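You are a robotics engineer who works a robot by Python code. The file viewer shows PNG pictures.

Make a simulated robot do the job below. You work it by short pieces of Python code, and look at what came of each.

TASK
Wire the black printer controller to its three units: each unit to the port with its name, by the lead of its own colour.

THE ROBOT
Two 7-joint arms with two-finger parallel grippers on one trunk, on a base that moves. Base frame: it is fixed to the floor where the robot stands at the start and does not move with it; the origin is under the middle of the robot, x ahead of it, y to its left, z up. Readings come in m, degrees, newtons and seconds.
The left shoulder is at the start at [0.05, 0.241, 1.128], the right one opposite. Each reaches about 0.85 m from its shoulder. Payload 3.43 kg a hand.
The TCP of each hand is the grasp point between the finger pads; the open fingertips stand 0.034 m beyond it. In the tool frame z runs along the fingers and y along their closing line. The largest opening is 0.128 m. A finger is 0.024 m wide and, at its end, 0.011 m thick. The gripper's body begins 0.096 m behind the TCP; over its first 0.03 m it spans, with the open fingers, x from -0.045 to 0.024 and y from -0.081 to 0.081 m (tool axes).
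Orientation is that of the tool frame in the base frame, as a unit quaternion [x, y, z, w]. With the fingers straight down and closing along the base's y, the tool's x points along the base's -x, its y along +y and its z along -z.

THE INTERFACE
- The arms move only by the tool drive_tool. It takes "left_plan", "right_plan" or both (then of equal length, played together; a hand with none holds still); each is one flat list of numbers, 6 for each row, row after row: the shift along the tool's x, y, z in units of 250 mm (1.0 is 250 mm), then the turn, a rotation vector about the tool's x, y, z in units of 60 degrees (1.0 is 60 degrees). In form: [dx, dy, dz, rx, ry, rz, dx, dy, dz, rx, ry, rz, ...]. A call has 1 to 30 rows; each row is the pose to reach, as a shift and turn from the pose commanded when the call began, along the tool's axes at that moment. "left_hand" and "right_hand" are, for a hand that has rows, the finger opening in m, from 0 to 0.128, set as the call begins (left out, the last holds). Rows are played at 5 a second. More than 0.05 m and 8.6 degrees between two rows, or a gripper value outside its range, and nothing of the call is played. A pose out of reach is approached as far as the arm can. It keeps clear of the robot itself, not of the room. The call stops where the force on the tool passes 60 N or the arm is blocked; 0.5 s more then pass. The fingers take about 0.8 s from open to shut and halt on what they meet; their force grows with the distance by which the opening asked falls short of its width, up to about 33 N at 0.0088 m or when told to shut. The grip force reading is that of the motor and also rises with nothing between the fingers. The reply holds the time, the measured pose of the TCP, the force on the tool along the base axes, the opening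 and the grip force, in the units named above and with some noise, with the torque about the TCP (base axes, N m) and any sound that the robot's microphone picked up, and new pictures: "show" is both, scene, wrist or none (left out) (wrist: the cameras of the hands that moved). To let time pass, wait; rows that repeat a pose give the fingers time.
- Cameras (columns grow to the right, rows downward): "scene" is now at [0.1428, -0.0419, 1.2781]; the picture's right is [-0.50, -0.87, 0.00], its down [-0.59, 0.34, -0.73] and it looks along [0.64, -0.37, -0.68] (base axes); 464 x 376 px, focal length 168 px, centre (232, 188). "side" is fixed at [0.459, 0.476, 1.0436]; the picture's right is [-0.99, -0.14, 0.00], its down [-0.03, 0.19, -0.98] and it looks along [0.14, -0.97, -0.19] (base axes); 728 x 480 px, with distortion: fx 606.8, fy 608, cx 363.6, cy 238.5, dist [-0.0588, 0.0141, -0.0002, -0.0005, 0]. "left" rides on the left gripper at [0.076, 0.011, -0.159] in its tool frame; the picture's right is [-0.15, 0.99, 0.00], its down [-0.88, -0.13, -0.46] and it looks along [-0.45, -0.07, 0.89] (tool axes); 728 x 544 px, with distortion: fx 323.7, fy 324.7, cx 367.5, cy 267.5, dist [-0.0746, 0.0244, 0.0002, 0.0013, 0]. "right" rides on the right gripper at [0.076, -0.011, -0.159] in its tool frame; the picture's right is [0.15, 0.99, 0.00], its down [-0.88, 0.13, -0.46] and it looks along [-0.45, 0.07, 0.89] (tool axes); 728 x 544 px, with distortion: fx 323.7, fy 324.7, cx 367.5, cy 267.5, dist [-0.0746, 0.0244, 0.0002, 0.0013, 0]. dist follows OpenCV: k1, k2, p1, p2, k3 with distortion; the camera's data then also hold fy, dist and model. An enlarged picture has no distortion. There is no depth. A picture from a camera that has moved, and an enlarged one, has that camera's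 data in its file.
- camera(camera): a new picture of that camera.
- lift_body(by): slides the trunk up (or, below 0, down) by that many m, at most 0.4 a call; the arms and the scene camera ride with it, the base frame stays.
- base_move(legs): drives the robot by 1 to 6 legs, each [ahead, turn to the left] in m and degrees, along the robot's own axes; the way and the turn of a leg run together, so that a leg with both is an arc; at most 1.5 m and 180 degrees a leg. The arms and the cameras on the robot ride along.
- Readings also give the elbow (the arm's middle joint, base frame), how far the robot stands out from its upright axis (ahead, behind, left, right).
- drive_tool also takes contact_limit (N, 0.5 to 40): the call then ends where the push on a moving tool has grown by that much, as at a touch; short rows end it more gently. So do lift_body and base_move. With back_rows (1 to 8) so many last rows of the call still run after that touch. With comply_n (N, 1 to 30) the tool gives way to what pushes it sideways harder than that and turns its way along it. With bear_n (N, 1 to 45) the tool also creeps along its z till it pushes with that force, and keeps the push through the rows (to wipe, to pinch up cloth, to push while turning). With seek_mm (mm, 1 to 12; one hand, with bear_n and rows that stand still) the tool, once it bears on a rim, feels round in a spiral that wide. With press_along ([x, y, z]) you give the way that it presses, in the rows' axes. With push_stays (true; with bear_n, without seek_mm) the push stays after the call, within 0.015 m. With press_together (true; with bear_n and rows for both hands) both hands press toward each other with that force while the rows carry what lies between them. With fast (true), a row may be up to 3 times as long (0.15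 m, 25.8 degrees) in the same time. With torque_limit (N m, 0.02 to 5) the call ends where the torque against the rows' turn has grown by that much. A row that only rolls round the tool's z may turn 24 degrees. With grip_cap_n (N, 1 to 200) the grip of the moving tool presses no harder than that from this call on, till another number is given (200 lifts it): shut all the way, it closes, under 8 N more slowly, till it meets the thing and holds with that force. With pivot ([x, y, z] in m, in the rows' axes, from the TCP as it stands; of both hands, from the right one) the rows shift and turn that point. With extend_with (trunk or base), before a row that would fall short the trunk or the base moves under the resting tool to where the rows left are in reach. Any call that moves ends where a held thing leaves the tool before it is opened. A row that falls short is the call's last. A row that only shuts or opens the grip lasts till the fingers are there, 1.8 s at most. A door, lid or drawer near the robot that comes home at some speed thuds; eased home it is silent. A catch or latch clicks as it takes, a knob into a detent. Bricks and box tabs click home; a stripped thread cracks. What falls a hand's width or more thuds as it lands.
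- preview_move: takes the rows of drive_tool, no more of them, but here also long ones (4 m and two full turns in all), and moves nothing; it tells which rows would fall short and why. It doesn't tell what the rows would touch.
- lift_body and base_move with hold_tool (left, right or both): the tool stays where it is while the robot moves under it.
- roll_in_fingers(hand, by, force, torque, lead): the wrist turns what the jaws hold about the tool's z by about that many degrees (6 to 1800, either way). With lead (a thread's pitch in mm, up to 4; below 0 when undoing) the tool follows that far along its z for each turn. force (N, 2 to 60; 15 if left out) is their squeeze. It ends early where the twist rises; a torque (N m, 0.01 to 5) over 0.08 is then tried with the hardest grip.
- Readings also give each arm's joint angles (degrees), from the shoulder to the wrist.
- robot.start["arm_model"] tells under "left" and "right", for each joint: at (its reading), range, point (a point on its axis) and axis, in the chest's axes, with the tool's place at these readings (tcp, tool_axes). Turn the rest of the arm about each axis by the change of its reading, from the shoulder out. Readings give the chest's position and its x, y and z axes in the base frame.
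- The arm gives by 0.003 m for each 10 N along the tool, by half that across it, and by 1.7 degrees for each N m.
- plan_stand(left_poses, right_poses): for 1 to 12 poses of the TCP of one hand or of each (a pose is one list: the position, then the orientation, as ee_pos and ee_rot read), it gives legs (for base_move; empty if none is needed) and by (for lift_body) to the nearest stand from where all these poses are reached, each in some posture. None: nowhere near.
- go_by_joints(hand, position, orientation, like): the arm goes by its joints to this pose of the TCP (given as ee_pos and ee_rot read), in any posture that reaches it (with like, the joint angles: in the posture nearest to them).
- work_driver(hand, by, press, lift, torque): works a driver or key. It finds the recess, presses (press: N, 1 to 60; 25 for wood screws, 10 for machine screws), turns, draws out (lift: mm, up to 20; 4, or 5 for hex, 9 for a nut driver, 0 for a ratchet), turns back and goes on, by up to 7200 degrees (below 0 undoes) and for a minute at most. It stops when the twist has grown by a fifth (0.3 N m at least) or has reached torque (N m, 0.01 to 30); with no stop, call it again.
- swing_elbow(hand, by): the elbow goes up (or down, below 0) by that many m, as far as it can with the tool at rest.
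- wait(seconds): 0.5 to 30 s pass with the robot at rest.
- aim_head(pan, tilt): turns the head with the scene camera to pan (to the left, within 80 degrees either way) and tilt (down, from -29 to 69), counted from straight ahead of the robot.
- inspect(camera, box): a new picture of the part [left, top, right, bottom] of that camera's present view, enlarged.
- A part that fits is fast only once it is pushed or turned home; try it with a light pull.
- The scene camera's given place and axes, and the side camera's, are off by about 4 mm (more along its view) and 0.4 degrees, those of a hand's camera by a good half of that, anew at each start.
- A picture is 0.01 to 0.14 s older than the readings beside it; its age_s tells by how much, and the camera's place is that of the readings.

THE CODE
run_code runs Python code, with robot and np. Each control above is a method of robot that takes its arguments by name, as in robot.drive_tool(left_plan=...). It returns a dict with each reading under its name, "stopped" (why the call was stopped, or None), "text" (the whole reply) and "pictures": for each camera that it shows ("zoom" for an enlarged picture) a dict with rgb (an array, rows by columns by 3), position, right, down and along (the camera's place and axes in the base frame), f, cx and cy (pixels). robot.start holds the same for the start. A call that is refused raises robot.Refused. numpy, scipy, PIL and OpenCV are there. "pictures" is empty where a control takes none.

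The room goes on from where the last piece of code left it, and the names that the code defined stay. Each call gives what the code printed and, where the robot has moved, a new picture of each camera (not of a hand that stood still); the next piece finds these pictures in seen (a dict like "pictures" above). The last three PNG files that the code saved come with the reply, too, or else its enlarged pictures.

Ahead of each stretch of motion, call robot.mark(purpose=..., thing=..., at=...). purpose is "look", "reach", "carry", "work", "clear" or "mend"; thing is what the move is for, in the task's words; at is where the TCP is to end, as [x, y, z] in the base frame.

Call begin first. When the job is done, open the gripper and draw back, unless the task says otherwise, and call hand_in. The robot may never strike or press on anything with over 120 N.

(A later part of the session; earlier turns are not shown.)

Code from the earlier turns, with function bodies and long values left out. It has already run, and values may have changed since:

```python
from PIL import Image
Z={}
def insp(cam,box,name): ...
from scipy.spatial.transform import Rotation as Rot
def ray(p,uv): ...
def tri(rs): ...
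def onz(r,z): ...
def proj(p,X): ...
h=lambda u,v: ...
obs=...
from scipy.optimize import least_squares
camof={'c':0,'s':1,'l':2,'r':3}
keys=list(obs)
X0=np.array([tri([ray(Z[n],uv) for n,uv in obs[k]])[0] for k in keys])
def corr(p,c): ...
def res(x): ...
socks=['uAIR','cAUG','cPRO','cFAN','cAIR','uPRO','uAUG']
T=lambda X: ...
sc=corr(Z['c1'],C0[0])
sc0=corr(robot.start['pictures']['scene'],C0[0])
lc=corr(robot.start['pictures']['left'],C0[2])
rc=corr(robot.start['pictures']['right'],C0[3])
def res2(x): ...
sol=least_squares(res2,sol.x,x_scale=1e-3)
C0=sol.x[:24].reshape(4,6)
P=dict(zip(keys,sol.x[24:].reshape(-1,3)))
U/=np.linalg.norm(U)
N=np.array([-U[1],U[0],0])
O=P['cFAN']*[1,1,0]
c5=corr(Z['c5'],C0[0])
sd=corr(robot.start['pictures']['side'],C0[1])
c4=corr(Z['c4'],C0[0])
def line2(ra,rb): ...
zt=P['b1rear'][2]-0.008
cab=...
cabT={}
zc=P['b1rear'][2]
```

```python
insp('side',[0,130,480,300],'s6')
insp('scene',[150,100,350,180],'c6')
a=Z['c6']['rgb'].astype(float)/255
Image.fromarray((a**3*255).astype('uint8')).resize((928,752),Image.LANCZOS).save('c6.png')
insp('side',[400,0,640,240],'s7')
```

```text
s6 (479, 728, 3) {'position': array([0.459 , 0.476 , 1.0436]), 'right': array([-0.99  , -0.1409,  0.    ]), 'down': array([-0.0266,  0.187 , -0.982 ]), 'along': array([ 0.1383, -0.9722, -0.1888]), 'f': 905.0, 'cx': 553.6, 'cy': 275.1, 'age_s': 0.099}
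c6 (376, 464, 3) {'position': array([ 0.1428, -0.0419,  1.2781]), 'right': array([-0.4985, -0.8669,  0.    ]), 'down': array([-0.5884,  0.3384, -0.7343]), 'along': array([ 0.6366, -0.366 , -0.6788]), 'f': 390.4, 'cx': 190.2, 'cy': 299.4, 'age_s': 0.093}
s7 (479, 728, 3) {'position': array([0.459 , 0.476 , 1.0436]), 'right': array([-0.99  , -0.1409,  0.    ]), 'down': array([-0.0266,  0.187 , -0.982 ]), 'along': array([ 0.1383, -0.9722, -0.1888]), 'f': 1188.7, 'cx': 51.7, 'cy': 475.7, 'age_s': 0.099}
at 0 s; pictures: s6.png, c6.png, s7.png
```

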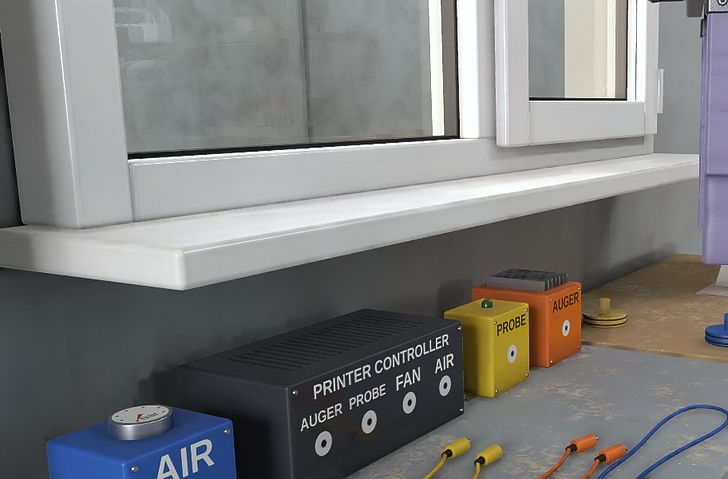

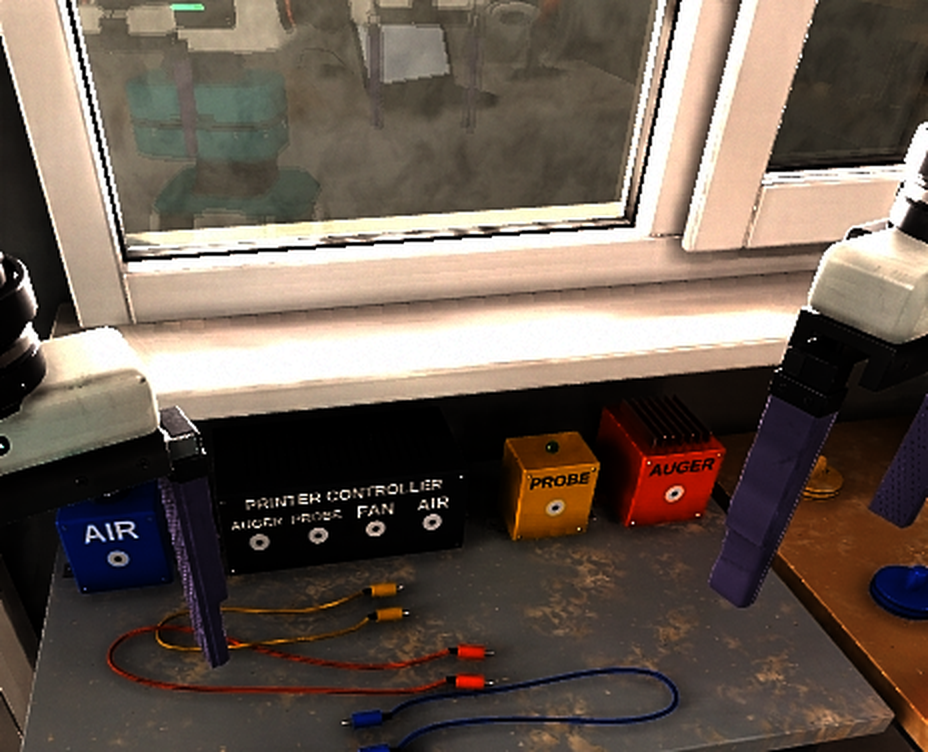

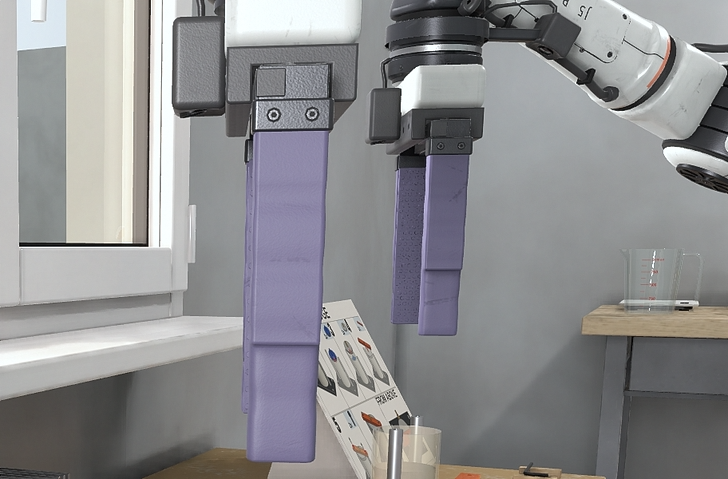

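```python
c6=corr(Z['c6'],C0[0]);s6=corr(Z['s6'],C0[1])
def edge(pa,a1,a2,pb,bs):
    o,d1=ray(pa,a1);_,d2=ray(pa,a2);n=np.cross(d1,d2)
    for b in bs:
        ob,d=ray(pb,b);print(T(ob+d*((o-ob)@n)/(d@n)))
edge(c6,h(200,420),h(770,364),s6,[(186,290),(450,227),(697,177)])
edge(c6,h(200,392),h(780,340),s6,[(186,252),(697,162)])
AM=robot.start['arm_model']
def fk(hand,q,full=False):
    m=AM[hand];R=np.eye(3);t=np.zeros(3);pts=[];axs=[]
    for i in range(7):
        p=np.array(m['point'][i]);a=np.array(m['axis'][i]);a=a/np.linalg.norm(a)
        pts.append(R@p+t);axs.append(R@a)
        Ri=Rot.from_rotvec(a*np.radians(q[i]-m['at'][i])).as_matrix()
        t=t+R@(p-Ri@p);R=R@Ri
    Rt=R@np.array(m['tool_axes']).T;p=R@np.array(m['tcp'])+t
    return (p,Rt,np.array(pts),np.array(axs)) if full else (p,Rt)
for hd in['left','right']:
    print(hd,fk(hd,[0]*7,True))
    print(fk(hd,[0,0,0,90,0,0,0]))
```

```text
[-0.2943 -0.0394  0.9209]
[ 0.0067 -0.0514  0.9286]
[ 0.7825 -0.0327  0.9206]
[-0.2883 -0.0353  0.946 ]
[ 0.7558 -0.0413  0.9479]
left (array([ 0.0499,  0.2413, -0.846 ]), array([[-1.    ,  0.0001,  0.    ],
       [ 0.0001,  1.    , -0.    ],
       [-0.    , -0.    , -1.    ]]), array([[ 0.05  ,  0.1768,  0.    ],
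       [ 0.05  ,  0.2412,  0.    ],
       [ 0.05  ,  0.2411, -0.093 ],
       [ 0.0699,  0.2412, -0.31  ],
       [ 0.0499,  0.2412, -0.406 ],
       [ 0.0499,  0.2412, -0.61  ],
       [ 0.0499,  0.2413, -0.665 ]]), array([[ 0.    , -1.    ,  0.    ],
       [ 1.    ,  0.    , -0.    ],
       [ 0.    , -0.    ,  1.    ],
       [-0.0001, -1.    , -0.    ],
       [-0.    , -0.    ,  1.    ],
       [-0.0001, -1.    , -0.0001],
       [-0.    ,  0.    ,  1.    ]]))
(array([ 0.6059,  0.2412, -0.33  ]), array([[ 0.    ,  0.0001,  1.    ],
       [ 0.0001,  1.    , -0.0001],
       [-1.    ,  0.0001,  0.    ]]))
right (array([ 0.0501, -0.241 , -0.8461]), array([[-1.    , -0.0001,  0.0001],
       [-0.0001,  1.    , -0.0001],
       [-0.0001, -0.0001, -1.    ]]), array([[ 0.05  , -0.1767,  0.    ],
       [ 0.05  , -0.2411,  0.    ],
       [ 0.05  , -0.2411, -0.093 ],
       [ 0.07  , -0.2411, -0.3101],
       [ 0.05  , -0.2411, -0.4061],
       [ 0.05  , -0.2411, -0.6101],
       [ 0.05  , -0.2411, -0.6651]]), array([[ 0.    , -1.    ,  0.    ],
       [-1.    ,  0.    , -0.0001],
       [ 0.0001,  0.    , -1.    ],
       [ 0.0001, -1.    , -0.0001],
       [ 0.0001,  0.0001, -1.    ],
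       [ 0.0001, -1.    , -0.    ],
       [ 0.0001, -0.0001, -1.    ]]))
(array([ 0.606, -0.241, -0.33 ]), array([[ 0.0001,  0.0001,  1.    ],
       [ 0.0001,  1.    , -0.0001],
       [-1.    ,  0.0001,  0.0001]]))
at 0 s; pictures: none, as the robot has not moved
```

```python
RNG=np.array(AM['left']['range']);R0=np.diag([-1.,1,-1])
def ik_all(hand,p,R,sgn6,ns=72):
    s=1 if hand=='left' else -1
    S=np.array([.05,.2412*s,0]);W=p-0.236*R[:,2]-S;d=np.linalg.norm(W)
    a=np.hypot(.31,.02);b=np.hypot(.30,.02);c=(d*d-a*a-b*b)/(2*a*b)
    if abs(c)>1:return None
    q4=np.arccos(c)+np.arctan2(.02,.31)+np.arctan2(.02,.30)
    Re=Rot.from_rotvec([0,-q4,0]);E0=np.array([.02,0,-.31]);W0=E0+Re.apply([-.02,0,-.30])
    ax=np.cross(W0,W);Ra=Rot.from_rotvec(ax/np.linalg.norm(ax)*np.arctan2(np.linalg.norm(ax),W0@W))
    Rs=Rot.from_rotvec(np.outer(np.linspace(0,2*np.pi,ns,endpoint=False),W/d))*Ra
    e=Rs.as_euler('YXZ',degrees=True)
    w=((Rs*Re).inv()*Rot.from_matrix(R@R0)).as_euler('ZYZ',degrees=True)
    if sgn6>0:w=np.c_[w[:,0]+180,-w[:,1],w[:,2]+180]
    out=[]
    for ee in(e,np.c_[e[:,0]+180,180-e[:,1],e[:,2]+180]):
        out.append(np.c_[-ee[:,0],s*ee[:,1],s*ee[:,2],np.full(ns,np.degrees(q4)),s*w[:,0],-w[:,1],s*w[:,2]])
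    Q=(np.vstack(out)+180)%360-180;E=np.vstack([Rs.apply(E0)+S]*2)
    m=np.minimum(Q-RNG[:,0],RNG[:,1]-Q);m[:,3]=np.minimum(m[:,3],Q[:,3]-22)
    return Q,m.min(1),E
print(ik_all('left',*fk('left',AM['left']['at']),-1)[0][np.argmin(np.abs(ik_all('left',*fk('left',AM['left']['at']),-1)[0]-AM['left']['at']).sum(1))])
HN=np.degrees(np.arctan2(N[1],N[0]))
B=lambda u,n,z:O+u*U+n*N+np.array([0,0,z])
def Rtool(head,th=40,roll=0):
    # head: heading of the pin, ccw from N ; th: lean back ; roll about the pin
    return (Rot.from_euler('z',HN+head,degrees=True)*Rot.from_euler('x',roll,degrees=True)*Rot.from_euler('y',-th,degrees=True)).as_matrix()@R0
print(Rtool(0))
pl={'y1':(-.002,-.058,-77),'y2':(-.004,-.098,-85),'o1':(.066,-.165,-106),'o2':(.055,-.202,-106),'b1':(-.049,-.228,90),'b2':(-.049,-.268,90)}
def poses(th):
    D={}
    for k,(u,n,hd) in pl.items():
        R=Rtool(hd,th);D[k]=(B(u,n,.709)-.034*R[:,2],R)
        if k[0]=='b':D[k+'^']=(B(u,n,.78)-.034*R[:,2],R)
    for k in socks:
        if k!='cFAN':
            R=Rtool(0,th);D[k]=(P[k]-.0135*N-.034*R[:,2],R)
    return D
def marg(hand,sg,st,p,R,full=False):
    u,n,hd,z=st;Rb=Rot.from_euler('z',HN+hd,degrees=True).as_matrix()
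    r=ik_all(hand,Rb.T@(p-B(u,n,z)),Rb.T@R,sg,36)
    if r is None:return -99 if not full else None
    i=r[1].argmax()
    return (r[0][i].round(),round(r[1][i]),r[2][i].round(2)) if full else r[1][i]
import time,itertools
t0=time.time();D=poses(38);rs=[]
for st in itertools.product([-.1,0,.1,.2],[-.75,-.68,-.61],[-70,-50,-30,-10],[1.128,1.18,1.22]):
    ms={k:marg('left',-1,st,*v) for k,v in D.items()};k=min(ms,key=ms.get);rs.append((round(ms[k]),k,st))
rs.sort(reverse=True);print(*rs[:15],sep='\n');print(time.time()-t0)
for st in [(-.03,-.62,-10,1.18),(0,-.6,0,1.18),rs[0][2]]:
    print(st)
    for k,v in D.items():print(k,[round(marg(hd,sg,st,*v)) for hd,sg in[('left',-1),('right',1),('right',-1)]],marg('left',-1,st,*v,True))
```

```text
[103.6861   4.8007 -87.5669  80.5808 102.96   -95.6776  76.8262]
[[-0.7216  0.3356  0.6055]
 [ 0.2571  0.942  -0.2157]
 [-0.6428  0.     -0.766 ]]
(20, 'b1', (0, -0.61, -50, 1.22))
(18, 'uAIR', (-0.1, -0.61, -70, 1.22))
(17, 'cAUG', (0, -0.61, -50, 1.18))
(16, 'b2', (0.1, -0.75, -70, 1.22))
(16, 'b2', (0.1, -0.75, -70, 1.18))
(15, 'uAIR', (0.2, -0.75, -70, 1.18))
(15, 'b1', (0, -0.68, -70, 1.22))
(15, 'b1', (-0.1, -0.68, -70, 1.128))
(14, 'uAUG', (-0.1, -0.68, -70, 1.18))
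(14, 'b2^', (0.1, -0.61, -50, 1.22))
(13, 'cAUG', (-0.1, -0.61, -70, 1.18))
(13, 'b2^', (0.1, -0.68, -70, 1.22))
(13, 'b2^', (0, -0.61, -70, 1.22))
(13, 'b2', (0.2, -0.75, -50, 1.128))
(13, 'b1^', (0.1, -0.61, -30, 1.128))
0.5345985889434814
(-0.03, -0.62, -10, 1.18)
y1 [51, -99, -99] (array([ 40.,  29., -55.,  73.,  73., -52., -43.]), 51, array([ 0.24,  0.37, -0.21]))
y2 [56, -99, -99] (array([ 44.,  34., -65.,  78.,  82., -50., -48.]), 56, array([ 0.24,  0.4 , -0.19]))
o1 [49, -99, -99] (array([ 58.,  26., -88.,  74., 100., -48., -63.]), 49, array([ 0.29,  0.36, -0.15]))
o2 [54, -99, -99] (array([ 56.,  31., -88.,  84.,  94., -45., -56.]), 54, array([ 0.28,  0.38, -0.16]))
b1 [1, 42, 45] (array([  55.,   -6.,  -92.,   61.,   52., -113.,  171.]), 1, array([ 0.3 ,  0.19, -0.17]))
b1^ [-2, 36, 48] (array([ 102.,  -25., -149.,   72.,  129.,  -76.,  172.]), -2, array([0.32, 0.1 , 0.04]))
b2 [-3, 40, 49] (array([  75.,  -11., -124.,   69.,   89.,  -94., -175.]), -3, array([ 0.34,  0.16, -0.09]))
b2^ [1, 35, 39] (array([  80.,   -6., -114.,   80.,   89., -104., -171.]), 1, array([ 0.35,  0.19, -0.06]))
uAIR [42, -99, -99] (array([  6.,  23.,  -5., 102.,  11., -69.,  20.]), 42, array([ 0.1 ,  0.36, -0.28]))
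cAUG [47, -4, -4] (array([ 58.,  38., -89.,  97.,  23., -67.,  85.]), 47, array([ 0.27,  0.42, -0.13]))
cPRO [46, 11, 11] (array([ 66.,  27., -98.,  91.,  27., -69.,  93.]), 46, array([ 0.31,  0.37, -0.12]))
cAIR [28, 26, 33] (array([ 63.,   5., -92.,  69.,  26., -72.,  89.]), 28, array([ 0.33,  0.25, -0.14]))
uPRO [-99, 23, 53] None
uAUG [-99, 34, 54] None
(0, -0.6, 0, 1.18)
y1 [46, -99, -99] (array([ 53.,  24., -77.,  68.,  88., -45., -48.]), 46, array([ 0.29,  0.35, -0.17]))
y2 [51, -99, -99] (array([ 58.,  28., -88.,  73.,  98., -42., -55.]), 51, array([ 0.29,  0.37, -0.15]))
o1 [41, 2, 2] (array([ 57.,  18., -86.,  70.,  99., -53., -68.]), 41, array([ 0.3 ,  0.32, -0.16]))
o2 [46, 7, 4] (array([ 55.,  23., -87.,  81.,  94., -51., -62.]), 46, array([ 0.29,  0.35, -0.17]))
b1 [3, 37, 46] (array([  57.,  -12.,  -99.,   61.,   55., -111.,  169.]), 3, array([ 0.3 ,  0.16, -0.16]))
b1^ [-2, 32, 36] (array([  97.,  -25., -138.,   72.,  114.,  -83.,  174.]), -2, array([0.33, 0.1 , 0.02]))
b2 [-3, 34, 39] (array([  50.,   -9.,  -93.,   69.,   47., -118.,  172.]), -3, array([ 0.28,  0.17, -0.19]))
b2^ [-2, 29, 29] (array([  83.,  -14., -119.,   80.,   91., -100., -174.]), -2, array([ 0.34,  0.15, -0.05]))
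uAIR [47, -99, -99] (array([ 14.,  25., -18.,  97.,  16., -67.,  21.]), 47, array([ 0.14,  0.37, -0.27]))
cAUG [50, 8, 8] (array([ 58.,  31., -88.,  94.,  23., -65.,  78.]), 50, array([ 0.28,  0.38, -0.15]))
cPRO [44, 19, 21] (array([ 57.,  21., -87.,  88.,  21., -70.,  79.]), 44, array([ 0.3 ,  0.33, -0.16]))
cAIR [21, 21, 44] (array([ 60.,  -2., -91.,  68.,  23., -71.,  83.]), 21, array([ 0.32,  0.21, -0.15]))
uPRO [-99, 13, 47] None
uAUG [-99, 19, 50] None
(0, -0.61, -50, 1.22)
y1 [41, -99, -99] (array([-25.,  19.,  34., 100.,  61., -67., -62.]), 41, array([-0.06,  0.35, -0.27]))
y2 [38, -99, -99] (array([-28.,  17.,  34., 103.,  64., -71., -69.]), 38, array([-0.07,  0.34, -0.27]))
o1 [40, -99, -99] (array([-26.,  29.,  15., 104.,  68., -68., -71.]), 40, array([-0.05,  0.4 , -0.25]))
o2 [34, -99, -99] (array([-27.,  11.,  26., 110.,  57., -81., -79.]), 34, array([-0.07,  0.31, -0.28]))
b1 [20, -99, -99] (array([  65.,   43., -118.,  102.,   77.,  -86., -152.]), 20, array([ 0.26,  0.44, -0.11]))
b1^ [23, -9, -9] (array([  76.,   47., -121.,  114.,   83.,  -90., -149.]), 23, array([ 0.26,  0.46, -0.06]))
b2 [27, -3, -3] (array([  62.,   40., -117.,  106.,   76.,  -87., -145.]), 27, array([ 0.27,  0.43, -0.12]))
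b2^ [24, 1, 1] (array([  73.,   44., -119.,  118.,   83.,  -91., -141.]), 24, array([ 0.27,  0.44, -0.08]))
uAIR [26, -99, -99] (array([-40.,   6.,  54., 112.,  30., -52.,   7.]), 26, array([-0.14,  0.29, -0.24]))
cAUG [24, -99, -99] (array([-32.,   8.,  30., 120.,   2., -62.,  33.]), 24, array([-0.1 ,  0.3 , -0.27]))
cPRO [24, -99, -99] (array([-25.,   8.,  21., 120.,  -7., -68.,  38.]), 24, array([-0.06,  0.29, -0.29]))
cAIR [34, -99, -99] (array([ -8.,  12.,   0., 110., -18., -79.,  54.]), 34, array([ 0.03,  0.31, -0.3 ]))
uPRO [36, -99, -99] (array([  64.,   37., -102.,   88.,   31.,  -79.,  121.]), 36, array([ 0.28,  0.41, -0.12]))
uAUG [24, -99, -99] (array([ 46.,   3., -47.,  46.,  -5., -78.,  87.]), 24, array([ 0.28,  0.24, -0.2 ]))
at 0 s; pictures: none, as the robot has not moved
```

```python
def stand(d,turn,z):
    hd0=-HN;ch=np.radians(hd0+turn/2);L=d*np.sinc(np.radians(turn)/2/np.pi)
    t=T(np.zeros(3));return (t[0]-L*np.sin(ch),t[1]+L*np.cos(ch),hd0+turn,z)
rs=[]
for a in itertools.product([.12,.16,.2,.23,.26],[-20,-10,0,10,20,30],[1.08,1.128,1.18,1.22]):
    st=stand(*a);ms={k:marg('right',-1,st,*v) for k,v in D.items()};k=min(ms,key=ms.get);rs.append((round(ms[k]),k,a,np.round(st,2)))
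rs.sort(key=lambda r:-r[0]);print(*rs[:14],sep='\n')
for a in [(.22,0,1.128),(.2,15,1.128),rs[0][2]]:
    st=stand(*a);print(a,np.round(st,3))
    for k,v in D.items():print(k,marg('right',-1,st,*v,True))
```

```text
(18, 'y2', (0.12, 30, 1.128), array([-0.18, -0.72, 49.61,  1.13]))
(18, 'o2', (0.12, 30, 1.22), array([-0.18, -0.72, 49.61,  1.22]))
(17, 'o2', (0.12, 30, 1.18), array([-0.18, -0.72, 49.61,  1.18]))
(17, 'o2', (0.16, 30, 1.22), array([-0.2 , -0.69, 49.61,  1.22]))
(16, 'b1^', (0.16, 30, 1.128), array([-0.2 , -0.69, 49.61,  1.13]))
(16, 'o2', (0.16, 30, 1.18), array([-0.2 , -0.69, 49.61,  1.18]))
(16, 'o2', (0.2, 30, 1.22), array([-0.22, -0.65, 49.61,  1.22]))
(15, 'b1^', (0.2, 30, 1.128), array([-0.22, -0.65, 49.61,  1.13]))
(15, 'o2', (0.2, 30, 1.18), array([-0.22, -0.65, 49.61,  1.18]))
(15, 'o2', (0.23, 30, 1.22), array([-0.24, -0.63, 49.61,  1.22]))
(14, 'o2', (0.12, 20, 1.22), array([-0.17, -0.71, 39.61,  1.22]))
(14, 'y2', (0.23, 30, 1.18), array([-0.24, -0.63, 49.61,  1.18]))
(14, 'y2', (0.26, 30, 1.18), array([-0.26, -0.61, 49.61,  1.18]))
(14, 'uAUG', (0.26, 30, 1.22), array([-0.26, -0.61, 49.61,  1.22]))
(0.22, 0, 1.128) [-0.185 -0.61  19.608  1.128]
y1 (array([  79.,   33., -113.,   85.,   66.,  -95.,  156.]), 16, array([ 0.31, -0.4 , -0.06]))
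y2 (array([  71.,   35., -101.,   88.,   63., -105.,  163.]), 9, array([ 0.3 , -0.4 , -0.09]))
o1 (array([  18.,  -21.,   22.,   97.,  -66., -110.,   89.]), 2, array([ 0.16, -0.14, -0.27]))
o2 (array([  97.,   35., -141.,  104.,   92.,  -80., -170.]), 2, array([ 0.31, -0.41,  0.02]))
b1 (array([-23.,  87., -20., 120., 104., -29., -64.]), 24, array([ 0.06, -0.55, -0.03]))
b1^ (array([-48.,  70.,  26., 128.,  95., -55., -54.]), 16, array([-0.01, -0.54, -0.08]))
b2 (array([-45.,  59.,  13., 126.,  83., -53., -60.]), 18, array([-0.05, -0.51, -0.13]))
b2^ (array([-50.,  58.,  30., 135.,  88., -62., -53.]), 9, array([-0.06, -0.51, -0.11]))
uAIR (array([  78.,   19., -105.,   90.,   39.,  -78.,  105.]), 37, array([ 0.34, -0.33, -0.07]))
cAUG (array([  75.,   47., -104.,  111.,   30.,  -74.,  101.]), 33, array([ 0.27, -0.45, -0.07]))
cPRO (array([  78.,   58., -109.,  116.,   28.,  -68.,  100.]), 28, array([ 0.23, -0.49, -0.04]))
cAIR (array([ -2.,  12.,  20., 118.,  10., -82.,   6.]), 26, array([ 0.06, -0.31, -0.3 ]))
uPRO (array([ -9.,  25.,  38., 108.,  31., -76.,  -6.]), 36, array([ 0.02, -0.38, -0.28]))
uAUG (array([-16.,  41.,  47.,  86.,  52., -67., -20.]), 48, array([ 0.  , -0.45, -0.22]))
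(0.2, 15, 1.128) [-0.202 -0.64  34.608  1.128]
y1 (array([  64.,   60.,  -93.,   95.,   56., -100.,  154.]), 15, array([ 0.21, -0.5 , -0.08]))
y2 (array([  18.,  -13.,   28.,   99.,  -60., -104.,   77.]), 10, array([ 0.16, -0.18, -0.28]))
o1 (array([  94.,  -15.,  137.,  105., -141.,  -32.,   98.]), 8, array([ 0.35, -0.17,  0.01]))
o2 (array([  14.,  -19.,   39.,  112.,  -65., -108.,   82.]), 4, array([ 0.13, -0.15, -0.29]))
b1 (array([  66.,  109., -120.,  119.,  134.,  -23.,  -97.]), 25, array([-0.03, -0.54,  0.02]))
b1^ (array([-48.,  33.,  51., 127.,  90., -84., -65.]), 17, array([-0.13, -0.42, -0.18]))
b2 (array([-44.,  16.,  45., 124.,  76., -88., -78.]), 20, array([-0.14, -0.34, -0.22]))
b2^ (array([  88.,   10.,  122.,  133.,  -81., -104.,  157.]), 11, array([ 0.35, -0.31, -0.02]))
uAIR (array([  75.,   44., -103.,  103.,   35.,  -80.,  108.]), 35, array([ 0.28, -0.44, -0.06]))
cAUG (array([  0.,   7.,  12., 119.,  -8., -86.,  23.]), 25, array([ 0.07, -0.28, -0.31]))
cPRO (array([ -6.,  11.,  21., 122.,   1., -84.,  19.]), 22, array([ 0.04, -0.31, -0.3 ]))
cAIR (array([-17.,  18.,  41., 119.,  22., -78.,   8.]), 25, array([-0.02, -0.35, -0.28]))
uPRO (array([-22.,  24.,  61., 104.,  41., -73., -11.]), 40, array([-0.04, -0.38, -0.26]))
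uAUG (array([-22.,  36.,  76.,  76.,  52., -72., -35.]), 43, array([-0.03, -0.44, -0.23]))
(0.12, 30, 1.128) [-0.178 -0.72  49.608  1.128]
y1 (array([  70.,   74., -104.,   87.,   63.,  -89.,  149.]), 23, array([ 0.15, -0.53, -0.04]))
y2 (array([  89.,   -4.,  129.,   91., -140.,  -34.,   86.]), 18, array([ 0.36, -0.24, -0.02]))
o1 (array([  86.,    2.,  126.,   96., -129.,  -41.,   87.]), 21, array([ 0.36, -0.27, -0.03]))
o2 (array([  88.,   -3.,  129.,  104., -126.,  -37.,   85.]), 18, array([ 0.36, -0.24, -0.02]))
b1 (array([-39.,  19.,  58., 109.,  80., -90., -79.]), 25, array([-0.12, -0.36, -0.23]))
b1^ (array([-44.,  24.,  65., 117.,  88., -94., -69.]), 21, array([-0.14, -0.38, -0.2 ]))
b2 (array([-44.,  13.,  59., 115.,  80., -89., -80.]), 22, array([-0.15, -0.33, -0.22]))
b2^ (array([-48.,  17.,  66., 123.,  89., -94., -70.]), 18, array([-0.16, -0.35, -0.2 ]))
uAIR (array([ 69.,  63., -95., 100.,  36., -73., 103.]), 42, array([ 0.2 , -0.51, -0.06]))
cAUG (array([  71.,   88., -105.,  113.,   31.,  -60.,  101.]), 31, array([ 0.08, -0.55, -0.01]))
cPRO (array([-11.,  21.,  37., 114.,  10., -81.,  23.]), 30, array([ 0.01, -0.36, -0.28]))
cAIR (array([-26.,  25.,  55., 109.,  29., -72.,  14.]), 35, array([-0.06, -0.39, -0.25]))
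uPRO (array([-21.,  25.,  78.,  92.,  39., -74., -18.]), 41, array([-0.04, -0.39, -0.26]))
uAUG (array([-23.,  40.,  96.,  59.,  44., -72., -44.]), 37, array([-0.04, -0.46, -0.21]))
at 0 s; pictures: none, as the robot has not moved
```

```python
def margL(k,st,p,R,full=False):
    u,n,hd,z=st;Rb=Rot.from_euler('z',HN+hd,degrees=True).as_matrix()
    r=ik_all('left',Rb.T@(p-B(u,n,z)),Rb.T@R,-1,72)
    if r is None:return -99 if not full else None
    Q,m,E=r;m=m.copy();m[Q[:,2]>80]=-90
    if k[0]=='b':m[Q[:,6]<0]=-90
    i=m.argmax()
    return (Q[i].round(),round(m[i]),E[i].round(2),int((m>3).sum()*5)) if full else m[i]
D=poses(36);rs=[]
for st in itertools.product([0,.05,.1,.15,.2],[-.74,-.7,-.66,-.62,-.58],[-60,-50,-40,-30,-20],[1.08,1.128,1.18,1.22]):
    ms={k:margL(k,st,*v) for k,v in D.items()};k=min(ms,key=ms.get);rs.append((round(ms[k]),k,st))
rs.sort(reverse=True);print(*rs[:25],sep='\n')
for st in [(.12,-.62,-35,1.18),(.15,-.66,-40,1.128),rs[0][2]]:
    print(st)
    for k,v in D.items():print(k,margL(k,st,*v,True),round(marg('right',-1,st,*v)))
```

```text
(10, 'b2^', (0.2, -0.74, -50, 1.22))
(10, 'b2^', (0.2, -0.74, -60, 1.22))
(9, 'b2^', (0.2, -0.74, -30, 1.22))
(9, 'b2^', (0.2, -0.74, -40, 1.22))
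(9, 'b2^', (0.2, -0.74, -50, 1.18))
(9, 'b2^', (0.2, -0.74, -60, 1.18))
(9, 'b2^', (0.2, -0.74, -60, 1.128))
(8, 'b2^', (0.2, -0.74, -40, 1.18))
(8, 'b2^', (0.2, -0.74, -50, 1.128))
(8, 'b2^', (0.15, -0.74, -50, 1.22))
(8, 'b2^', (0.15, -0.74, -60, 1.22))
(8, 'b2^', (0.15, -0.74, -60, 1.18))
(8, 'b2', (0.2, -0.74, -50, 1.08))
(7, 'b2^', (0.2, -0.7, -30, 1.22))
(7, 'b2^', (0.2, -0.7, -40, 1.22))
(7, 'b2^', (0.2, -0.7, -50, 1.22))
(7, 'b2^', (0.2, -0.7, -60, 1.22))
(7, 'b2^', (0.15, -0.74, -40, 1.22))
(7, 'b2', (0.15, -0.74, -60, 1.128))
(6, 'b2^', (0.2, -0.66, -40, 1.22))
(6, 'b2^', (0.2, -0.66, -60, 1.22))
(6, 'b2^', (0.2, -0.7, -20, 1.22))
(6, 'b2^', (0.2, -0.7, -50, 1.18))
(6, 'b2^', (0.2, -0.7, -60, 1.18))
(6, 'b2^', (0.2, -0.74, -30, 1.18))
(0.12, -0.62, -35, 1.18)
y1 (array([-20.,  38.,  23.,  95.,  74., -70., -63.]), 45, array([-0.01,  0.44, -0.23]), 160) -99
y2 (array([-24.,  37.,  25.,  98.,  75., -74., -70.]), 41, array([-0.03,  0.43, -0.23]), 150) -99
o1 (array([-20.,  44.,   9., 104.,  79., -74., -74.]), 40, array([-0.01,  0.46, -0.22]), 125) -99
o2 (array([-26.,  34.,  17., 110.,  72., -80., -76.]), 34, array([-0.05,  0.42, -0.24]), 120) -99
b1 (array([  -8.,  -17.,   10.,  114.,  -52., -111.,   98.]), 4, array([ 0.03,  0.15, -0.3 ]), 5) -15
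b1^ (array([  -3.,  -22.,   12.,  124.,  -63., -116.,   84.]), -1, array([ 0.06,  0.13, -0.29]), 0) -9
b2 (array([ -15.,  -19.,    6.,  119.,  -53., -111.,  101.]), 4, array([-0.01,  0.14, -0.29]), 5) -5
b2^ (array([ -11.,  -24.,    6.,  129.,  -64., -116.,   87.]), -1, array([ 0.02,  0.11, -0.28]), 0) -3
uAIR (array([-22.,  18.,  59., 103.,  37., -69., -14.]), 41, array([-0.05,  0.35, -0.27]), 210) -99
cAUG (array([-21.,  15.,  36., 117.,  18., -71.,  12.]), 27, array([-0.04,  0.33, -0.28]), 205) -99
cPRO (array([-16.,  12.,  27., 119.,   8., -74.,  17.]), 25, array([-0.01,  0.31, -0.29]), 180) -99
cAIR (array([ -4.,   9.,   6., 115.,  -9., -81.,  32.]), 29, array([ 0.05,  0.29, -0.31]), 150) -99
uPRO (array([  73.,   39., -108.,   98.,   35.,  -75.,  114.]), 39, array([ 0.29,  0.42, -0.08]), 155) -9
uAUG (array([ 67.,  14., -95.,  68.,  35., -78., 102.]), 37, array([ 0.33,  0.3 , -0.12]), 155) 11
(0.15, -0.66, -40, 1.128)
y1 (array([-27.,  44.,  37.,  93.,  82., -75., -64.]), 39, array([-0.03,  0.47, -0.2 ]), 190) -99
y2 (array([-31.,  42.,  39.,  96.,  84., -79., -71.]), 35, array([-0.05,  0.46, -0.2 ]), 200) -99
o1 (array([-30.,  48.,  26., 104.,  88., -79., -76.]), 36, array([-0.04,  0.48, -0.18]), 130) -99
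o2 (array([  66.,  100., -112.,  111.,  129.,  -35.,  -93.]), 33, array([0.01, 0.55, 0.01]), 125) -99
b1 (array([   0.,  -19.,   27.,  122.,  -57., -110.,   80.]), 4, array([ 0.07,  0.15, -0.3 ]), 5) -99
b1^ (array([  10.,  -23.,   30.,  130.,  -70., -113.,   64.]), 0, array([ 0.12,  0.13, -0.28]), 0) -99
b2 (array([  -9.,  -19.,   20.,  128.,  -54., -114.,   85.]), 1, array([ 0.02,  0.15, -0.3 ]), 0) -25
b2^ (array([   1.,  -23.,   22.,  137.,  -69., -118.,   68.]), -3, array([ 0.07,  0.13, -0.29]), 0) -20
uAIR (array([-25.,  27.,  69.,  97.,  44., -74., -14.]), 41, array([-0.06,  0.4 , -0.25]), 230) -99
cAUG (array([-21.,  22.,  49., 116.,  28., -78.,   8.]), 28, array([-0.04,  0.37, -0.27]), 255) -99
cPRO (array([-15.,  19.,  40., 119.,  18., -82.,  14.]), 25, array([-0.01,  0.35, -0.28]), 220) -99
cAIR (array([ -2.,  12.,  20., 119.,  -1., -88.,  23.]), 25, array([ 0.06,  0.31, -0.3 ]), 195) -99
uPRO (array([  73.,   56., -100.,  106.,   36.,  -77.,  105.]), 38, array([ 0.23,  0.49, -0.06]), 155) -99
uAUG (array([  79.,   29., -104.,   82.,   46.,  -76.,  106.]), 39, array([ 0.32,  0.38, -0.06]), 165) -99
(0.2, -0.74, -50, 1.22)
y1 (array([-21.,  49.,  35.,  49.,  94., -71., -95.]), 27, array([-0.  ,  0.48, -0.19]), 175) -99
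y2 (array([ -26.,   46.,   39.,   54.,   92.,  -76., -100.]), 32, array([-0.02,  0.47, -0.19]), 180) -99
o1 (array([ -28.,   46.,   31.,   69.,   92.,  -78., -104.]), 37, array([-0.03,  0.47, -0.19]), 150) -99
o2 (array([ -34.,   39.,   38.,   77.,   87.,  -81., -103.]), 32, array([-0.07,  0.44, -0.2 ]), 135) -99
b1 (array([ -1.,  -5.,  47., 102., -39., -97.,  87.]), 18, array([ 0.06,  0.23, -0.31]), 155) -99
b1^ (array([   7.,   -8.,   53.,  113.,  -48., -102.,   73.]), 13, array([ 0.1 ,  0.21, -0.31]), 80) -99
b2 (array([ -9.,  -8.,  43., 108., -36., -99.,  91.]), 15, array([ 0.02,  0.21, -0.31]), 125) -99
b2^ (array([  -2.,  -11.,   49.,  120.,  -44., -105.,   76.]), 10, array([ 0.05,  0.19, -0.31]), 50) -99
uAIR (array([-23.,  37.,  77.,  53.,  52., -56., -38.]), 31, array([-0.04,  0.44, -0.22]), 185) -99
cAUG (array([-19.,  24.,  63.,  83.,  34., -59., -10.]), 47, array([-0.03,  0.38, -0.26]), 185) -99
cPRO (array([-19.,  23.,  53.,  90.,  28., -60.,   3.]), 46, array([-0.03,  0.38, -0.27]), 170) -99
cAIR (array([-14.,  24.,  33.,  97.,  13., -64.,  26.]), 47, array([-0.  ,  0.38, -0.27]), 170) -99
uPRO (array([ 14.,  62., -38.,  92.,  22., -63.,  86.]), 52, array([ 0.1 ,  0.51, -0.15]), 195) -99
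uAUG (array([ 61.,  47., -93.,  74.,  35., -62., 101.]), 52, array([ 0.25,  0.46, -0.11]), 185) -99
at 0 s; pictures: none, as the robot has not moved
```

```python
def pose_at(u,n,z,hd,th=40,roll=0):
    R=Rtool(hd,th,roll);return B(u,n,z)-.034*R[:,2],R
print('wrist for roll +30',T(pose_at(0,0,.75,0,40,30)[0]-.236*Rtool(0,40,30)[:,2]))
SU={k:T(P[k])[0] for k in socks}
jobs={'y1':('left',pose_at(-.002,-.058,.709,-77,40,6)),'y2':('left',pose_at(-.004,-.098,.709,-86,40,3)),
'o1':('left',pose_at(.066,-.165,.709,-106)),'o2':('left',pose_at(.055,-.202,.709,-106)),
'b1':('right',pose_at(-.049,-.228,.709,90)),'b2':('right',pose_at(-.049,-.268,.709,90)),'b2^':('right',pose_at(-.07,-.24,.78,70)),
'cPRO':('left',pose_at(SU['cPRO'],-.0135,.746,0)),'cAUG':('left',pose_at(SU['cAUG'],-.0135,.746,0)),
'cAUG-':('left',pose_at(SU['cAUG'],-.06,.76,0)),
'uPRO':('left',pose_at(SU['uPRO'],-.0135,.746,0,40,-15)),'uAUG':('left',pose_at(SU['uAUG'],-.0135,.746,0,40,-35)),
'cAIR':('right',pose_at(SU['cAIR'],-.0135,.746,0)),'uAIR':('right',pose_at(SU['uAIR'],-.0135,.746,0,40,35))}
rs=[]
for st in itertools.product([-.06,-.03,0,.02,.04],[-.6,-.58,-.56,-.54],[-25,-20,-15,-10,0],[1.03,1.08,1.128]):
    ms={k:marg(hd,-1,st,*v) for k,(hd,v) in jobs.items()};k=min(ms,key=ms.get);rs.append((round(ms[k]),k,st))
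rs.sort(reverse=True);print(*rs[:20],sep='\n')
for st in [(0,-.56,-15,1.128),(-.01,-.57,-18,1.08)]:
    print(st)
    for k,(hd,v) in jobs.items():print(k,marg(hd,-1,st,*v,True))
pq=lambda v:list(map(float,np.r_[v[0],Rot.from_matrix(v[1]).as_quat()]))
print(robot.plan_stand(left_poses=[pq(v) for hd,v in jobs.values() if hd=='left'],right_poses=[pq(v) for hd,v in jobs.values() if hd=='right'])['text'])
```

```text
wrist for roll +30 [ 0.1034 -0.1736  0.9291]
(0, 'uAIR', (0.04, -0.54, 0, 1.03))
(-1, 'uAIR', (0.04, -0.54, 0, 1.08))
(-1, 'uAIR', (0.04, -0.56, 0, 1.03))
(-3, 'uAUG', (-0.03, -0.54, -10, 1.03))
(-3, 'uAUG', (-0.03, -0.56, -10, 1.03))
(-3, 'uAUG', (-0.06, -0.54, -15, 1.03))
(-3, 'uAIR', (0.04, -0.54, 0, 1.128))
(-3, 'uAIR', (0.04, -0.56, 0, 1.08))
(-3, 'uAIR', (0.04, -0.58, 0, 1.03))
(-3, 'uAIR', (-0.03, -0.54, -15, 1.03))
(-3, 'uAIR', (-0.06, -0.54, -20, 1.08))
(-3, 'uAIR', (-0.06, -0.54, -20, 1.03))
(-4, 'uAUG', (0.02, -0.54, 0, 1.03))
(-4, 'uAUG', (-0.03, -0.54, -10, 1.08))
(-4, 'uAUG', (-0.06, -0.56, -15, 1.03))
(-4, 'uAIR', (0.04, -0.58, 0, 1.08))
(-4, 'uAIR', (0, -0.54, -10, 1.03))
(-4, 'uAIR', (-0.03, -0.54, -15, 1.08))
(-4, 'uAIR', (-0.06, -0.54, -20, 1.128))
(-4, 'uAIR', (-0.06, -0.56, -20, 1.03))
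(0, -0.56, -15, 1.128)
y1 (array([  6.,  19.,  -9., 106.,  46., -77., -49.]), 38, array([ 0.1 ,  0.34, -0.29]))
y2 (array([  6.,  28., -14., 107.,  58., -77., -51.]), 37, array([ 0.1 ,  0.38, -0.27]))
o1 (array([ 23.,  33., -40., 103.,  71., -73., -53.]), 41, array([ 0.17,  0.4 , -0.24]))
o2 (array([ 11.,  28., -30., 111.,  63., -80., -53.]), 33, array([ 0.12,  0.38, -0.27]))
b1 (array([ 54.,  20., -89., 100.,  74., -50., -32.]), 43, array([ 0.29, -0.33, -0.18]))
b2 (array([  68.,   20., -109.,  108.,   72.,  -34.,  -16.]), 36, array([ 0.32, -0.33, -0.12]))
b2^ (array([  92.,   10., -120.,  119.,   41.,  -31.,   52.]), 25, array([ 0.36, -0.28, -0.  ]))
cPRO (array([  6.,   9., -22., 117., -14., -88.,  36.]), 27, array([ 0.1 ,  0.28, -0.3 ]))
cAUG (array([ -1.,   7.,  -8., 122., -10., -84.,  24.]), 22, array([ 0.06,  0.27, -0.31]))
cAUG- (array([ -9.,  -2.,  -6., 132., -16., -85.,  16.]), 12, array([ 0.02,  0.23, -0.31]))
uPRO (array([ 64.,   3., -92.,  80.,  22., -76., 108.]), 26, array([ 0.33,  0.24, -0.14]))
uAUG (array([ 59., -15., -88.,  53.,  11., -53., 118.]), 8, array([ 0.3 ,  0.14, -0.15]))
cAIR (array([ 65.,   7., -93.,  89.,  25., -72.,  78.]), 30, array([ 0.33, -0.26, -0.13]))
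uAIR (array([ 52., -40., -90.,  31.,  18., -35.,  94.]), -17, array([ 0.23, -0.03, -0.14]))
(-0.01, -0.57, -18, 1.08)
y1 (array([ 10.,  29., -12., 112.,  52., -77., -37.]), 32, array([ 0.12,  0.39, -0.27]))
y2 (array([  8.,  30., -11., 113.,  60., -82., -44.]), 31, array([ 0.11,  0.39, -0.26]))
o1 (array([ 25.,  36., -37., 108.,  73., -76., -46.]), 36, array([ 0.18,  0.41, -0.23]))
o2 (array([ 14.,  31., -27., 117.,  66., -84., -46.]), 27, array([ 0.13,  0.39, -0.26]))
b1 (array([ 60.,  18., -87., 101.,  81., -54., -32.]), 41, array([ 0.31, -0.32, -0.15]))
b2 (array([  75.,   19., -106.,  110.,   82.,  -37.,  -20.]), 34, array([ 0.34, -0.32, -0.08]))
b2^ (array([  99.,   10., -117.,  119.,   57.,  -29.,   41.]), 25, array([ 0.36, -0.28,  0.04]))
cPRO (array([ 53.,  46., -75., 122.,  23., -92.,  88.]), 22, array([ 0.24,  0.45, -0.13]))
cAUG (array([  3.,  -1.,  -2., 127., -13., -92.,  14.]), 17, array([ 0.09,  0.23, -0.31]))
cAUG- (array([ -2.,  -2.,  -5., 137., -17., -96.,  15.]), 7, array([ 0.06,  0.23, -0.31]))
uPRO (array([ 70.,   6., -91.,  85.,  28., -80., 108.]), 29, array([ 0.34,  0.25, -0.1 ]))
uAUG (array([ 65., -11., -87.,  59.,  17., -59., 118.]), 12, array([ 0.32,  0.16, -0.13]))
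cAIR (array([ 70.,   5., -91.,  89.,  32., -73.,  74.]), 28, array([ 0.34, -0.25, -0.11]))
uAIR (array([ 57., -39., -88.,  37.,  25., -40.,  90.]), -16, array([ 0.24, -0.03, -0.12]))
legs: None
by: None
at 0 s; pictures: scene, side
```

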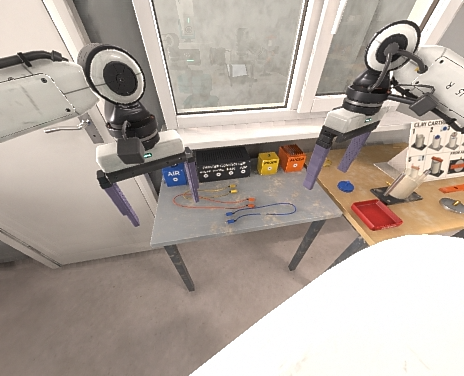

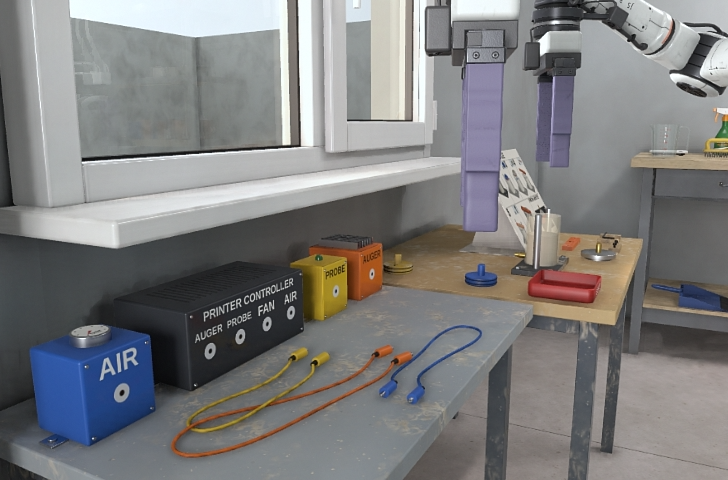

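```python
jobs['uAUG']=('left',pose_at(SU['uAUG'],-.0135,.746,0,40,-25));jobs['uAUG-']=('left',pose_at(SU['uAUG'],-.05,.76,0,40,-25))
jobs['uPRO']=('left',pose_at(SU['uPRO'],-.0135,.746,0,40,0))
jobs['uAIR']=('right',pose_at(SU['uAIR'],-.0135,.746,0,40,0))
A=[k for k in jobs if k not in('uAIR','b2','b2^')]
rs=[]
for st in itertools.product([-.06,-.03,0,.03],[-.66,-.63,-.6,-.58],[-45,-40,-35,-30,-25],[1.128]):
    ms={k:marg(jobs[k][0],-1,st,*jobs[k][1]) for k in A};k=min(ms,key=ms.get);rs.append((round(ms[k]),k,st))
rs.sort(reverse=True);print(*rs[:12],sep='\n')
for st in [rs[0][2],(-.02,-.62,-30,1.128)]:
    print(st)
    for k in A:print(k,marg(jobs[k][0],-1,st,*jobs[k][1],True))
for hd in[10,20,30,40]:
    print(hd,[(k,round(marg('right',-1,(-.02,-.62,hd,1.128),*jobs[k][1]))) for k in['b1','cAIR','b2','b2^','uAIR']])
print(robot.plan_stand(left_poses=[pq(v) for hd,v in jobs.values() if hd=='left'])['text'])
```

```text
(11, 'cAUG-', (0, -0.6, -25, 1.128))
(9, 'cAUG-', (-0.03, -0.6, -30, 1.128))
(9, 'cAIR', (0, -0.63, -25, 1.128))
(8, 'uAUG', (-0.03, -0.58, -25, 1.128))
(8, 'uAUG', (-0.06, -0.58, -30, 1.128))
(8, 'cAUG-', (0, -0.58, -25, 1.128))
(8, 'cAUG-', (-0.06, -0.6, -35, 1.128))
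(8, 'cAIR', (0.03, -0.6, -25, 1.128))
(7, 'uAUG', (-0.03, -0.6, -25, 1.128))
(7, 'uAUG', (-0.06, -0.6, -30, 1.128))
(7, 'cAUG-', (0.03, -0.58, -25, 1.128))
(7, 'cAIR', (0, -0.6, -30, 1.128))
(0, -0.6, -25, 1.128)
y1 (array([  1.,  26.,   1., 106.,  52., -74., -48.]), 38, array([ 0.07,  0.38, -0.28]))
y2 (array([ -1.,  35.,  -4., 107.,  64., -73., -51.]), 37, array([ 0.07,  0.42, -0.26]))
o1 (array([ 16.,  43., -31., 104.,  76., -69., -54.]), 40, array([ 0.13,  0.44, -0.22]))
o2 (array([  5.,  36., -19., 112.,  68., -76., -54.]), 32, array([ 0.09,  0.42, -0.25]))
b1 (array([ 61.,   4., -93.,  80.,  91., -50., -48.]), 27, array([ 0.32, -0.24, -0.15]))
cPRO (array([  2.,   8.,  -7., 119., -13., -86.,  31.]), 25, array([ 0.08,  0.28, -0.31]))
cAUG (array([ -3.,   4.,   8., 123.,  -8., -82.,  18.]), 21, array([ 0.05,  0.27, -0.31]))
cAUG- (array([-10.,   2.,   6., 133., -10., -85.,  18.]), 11, array([ 0.02,  0.25, -0.31]))
uPRO (array([ 68.,   6., -91.,  73.,  30., -85.,  99.]), 29, array([ 0.34,  0.25, -0.12]))
uAUG (array([ 65.,  -7., -88.,  52.,  22., -60., 112.]), 16, array([ 0.33,  0.18, -0.13]))
cAIR (array([ 62., -10., -88.,  67.,  28., -63.,  62.]), 13, array([ 0.32, -0.17, -0.14]))
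uAUG- (array([ 65.,  -6., -88.,  61.,  20., -68., 116.]), 17, array([ 0.33,  0.19, -0.13]))
(-0.02, -0.62, -30, 1.128)
y1 (array([ -1.,  28.,   4., 105.,  53., -72., -46.]), 39, array([ 0.07,  0.39, -0.27]))
y2 (array([ -3.,  37.,  -1., 106.,  65., -70., -49.]), 38, array([ 0.06,  0.43, -0.25]))
o1 (array([ 15.,  45., -29., 103.,  77., -66., -53.]), 41, array([ 0.13,  0.45, -0.21]))
o2 (array([  1.,  31.,  -9., 111.,  65., -81., -56.]), 33, array([ 0.07,  0.4 , -0.27]))
b1 (array([ 60.,  -2., -91.,  70.,  96., -55., -59.]), 21, array([ 0.32, -0.21, -0.15]))
cPRO (array([  3.,  10.,  -4., 118., -13., -86.,  33.]), 26, array([ 0.08,  0.29, -0.3 ]))
cAUG (array([ -3.,   6.,  10., 122.,  -8., -83.,  20.]), 22, array([ 0.05,  0.28, -0.31]))
cAUG- (array([ -9.,   3.,   8., 132., -10., -86.,  21.]), 12, array([ 0.02,  0.26, -0.31]))
uPRO (array([ 70.,   9., -92.,  70.,  32., -83., 100.]), 32, array([ 0.34,  0.27, -0.11]))
uAUG (array([ 67.,  -4., -89.,  48.,  25., -58., 112.]), 19, array([ 0.33,  0.2 , -0.12]))
cAIR (array([ 67., -17., -93.,  55.,  36., -54.,  58.]), 6, array([ 0.32, -0.13, -0.12]))
uAUG- (array([ 67.,  -3., -89.,  58.,  23., -66., 116.]), 20, array([ 0.33,  0.21, -0.12]))
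10 [('b1', 33), ('cAIR', 41), ('b2', 26), ('b2^', 14), ('uAIR', -99)]
20 [('b1', 25), ('cAIR', 31), ('b2', 18), ('b2^', 6), ('uAIR', 9)]
30 [('b1', 18), ('cAIR', 23), ('b2', 12), ('b2^', -1), ('uAIR', 26)]
40 [('b1', 13), ('cAIR', 16), ('b2', 8), ('b2^', -7), ('uAIR', 34)]
legs: [[0.0, -68.2], [0.4039, 0.0], [0.0, 53.2]]
by: 0.0
at 0 s; pictures: scene, side
```

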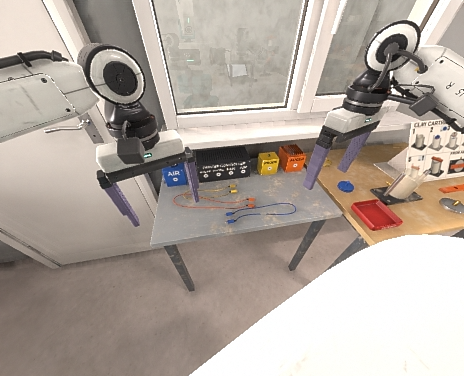

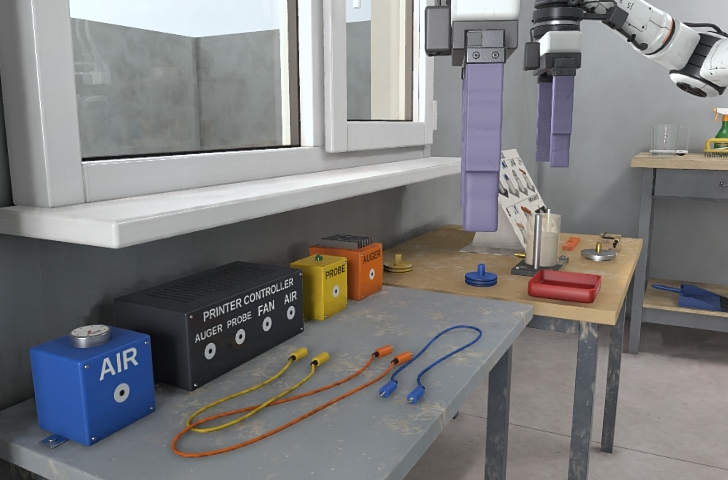

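```python
robot.mark(purpose="look",thing="room to the right before turning to the table",at=list(robot.start['right_ee_pos']))
r=robot.aim_head(pan=-80,tilt=35);print(r['text'])
```

```text
time: 1.6
left_ee_pos: [0.4396, -0.0376, 1.0009]
left_ee_rot: [-0.001, 1.0, 0.0, 0.0]
left_wrist_force: [-0.6, -0.4, 0.5]
left_ft_torque: [0.0, 0.02, 0.0]
left_width: 0.1277
left_finger_force: 0.1
left_joint angles: [102.2, 4.7, -85.7, 80.6, 101.3, -97.1, 77.1]
left_elbow: [0.3514, 0.2475, 1.1962]
right_ee_pos: [0.3179, -0.4341, 1.0209]
right_ee_rot: [0.0, 1.0, 0.001, 0.0]
right_wrist_force: [-0.5, 1.0, 0.7]
right_ft_torque: [0.04, 0.0, 0.03]
right_width: 0.1282
right_finger_force: 0.1
right_joint angles: [55.9, 90.0, -30.2, 116.8, -77.7, 112.8, -150.7]
right_elbow: [0.0688, -0.5521, 1.1402]
trunk travel left (down, up): [-0.299, 0.102]
robot x, y, heading: [0.0026, -0.0015, 0.1]
stands out: [0.484, 0.28, 0.303, 0.611]
chest position: [-0.0007, 0.0007, 1.1279]
chest axes: [[1.0, 0.0, 0.0], [0.0, 1.0, 0.0], [0.0, 0.0, 1.0]]
head pan, tilt: [-80.1, 35.1]
at 2 s; pictures: scene, side
```

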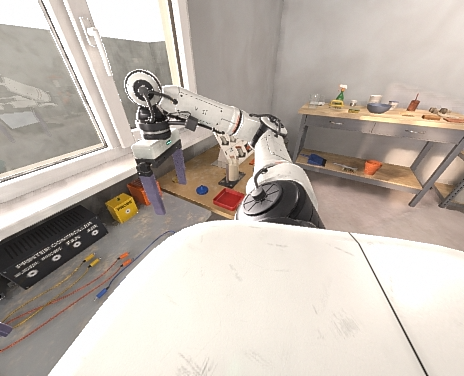

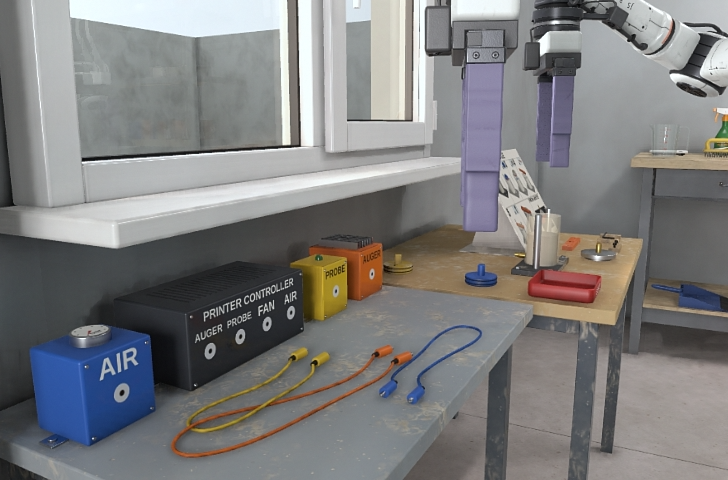

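```python
L=lambda a:[float(x) for x in a]
robot.mark(purpose="reach",thing="table with the printer controller and its leads",at=L(B(.245,-.247,1.0)))
r=robot.base_move(legs=[[0,-48.6],[0.232,0]]);print(r['text'])
x,y,hd=r['robot x, y, heading'];print(T(np.array([x,y,0])),hd-HN)
r=robot.aim_head(pan=30,tilt=44);S=r
```

```text
time: 5.7
left_ee_pos: [0.4287, -0.5173, 0.9997]
left_ee_rot: [0.398, 0.917, 0.0, 0.0]
left_wrist_force: [0.8, -0.2, -0.5]
left_ft_torque: [0.02, 0.01, -0.02]
left_width: 0.1277
left_finger_force: 0.0
left_joint angles: [102.2, 4.7, -85.7, 80.6, 101.2, -97.2, 77.1]
left_elbow: [0.5786, -0.2622, 1.1922]
right_ee_pos: [0.057, -0.6985, 1.0205]
right_ee_rot: [0.4, 0.917, 0.001, -0.001]
right_wrist_force: [-1.0, -0.1, -0.2]
right_ft_torque: [-0.03, -0.01, 0.03]
right_width: 0.1282
right_finger_force: 0.0
right_joint angles: [55.9, 89.9, -30.2, 116.8, -77.8, 112.9, -150.7]
right_elbow: [-0.1968, -0.5935, 1.1373]
trunk travel left (down, up): [-0.299, 0.102]
robot x, y, heading: [0.1578, -0.1657, -47.2]
stands out: [0.484, 0.28, 0.303, 0.611]
chest position: [0.1575, -0.1692, 1.129]
chest axes: [[0.6812, -0.7321, -0.0002], [0.7321, 0.6812, 0.0], [0.0001, -0.0002, 1.0]]
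head pan, tilt: [-80.1, 35.1]
[-0.0076 -0.613   0.    ] -27.592368878709138
at 8 s; pictures: scene, right, left, side
```

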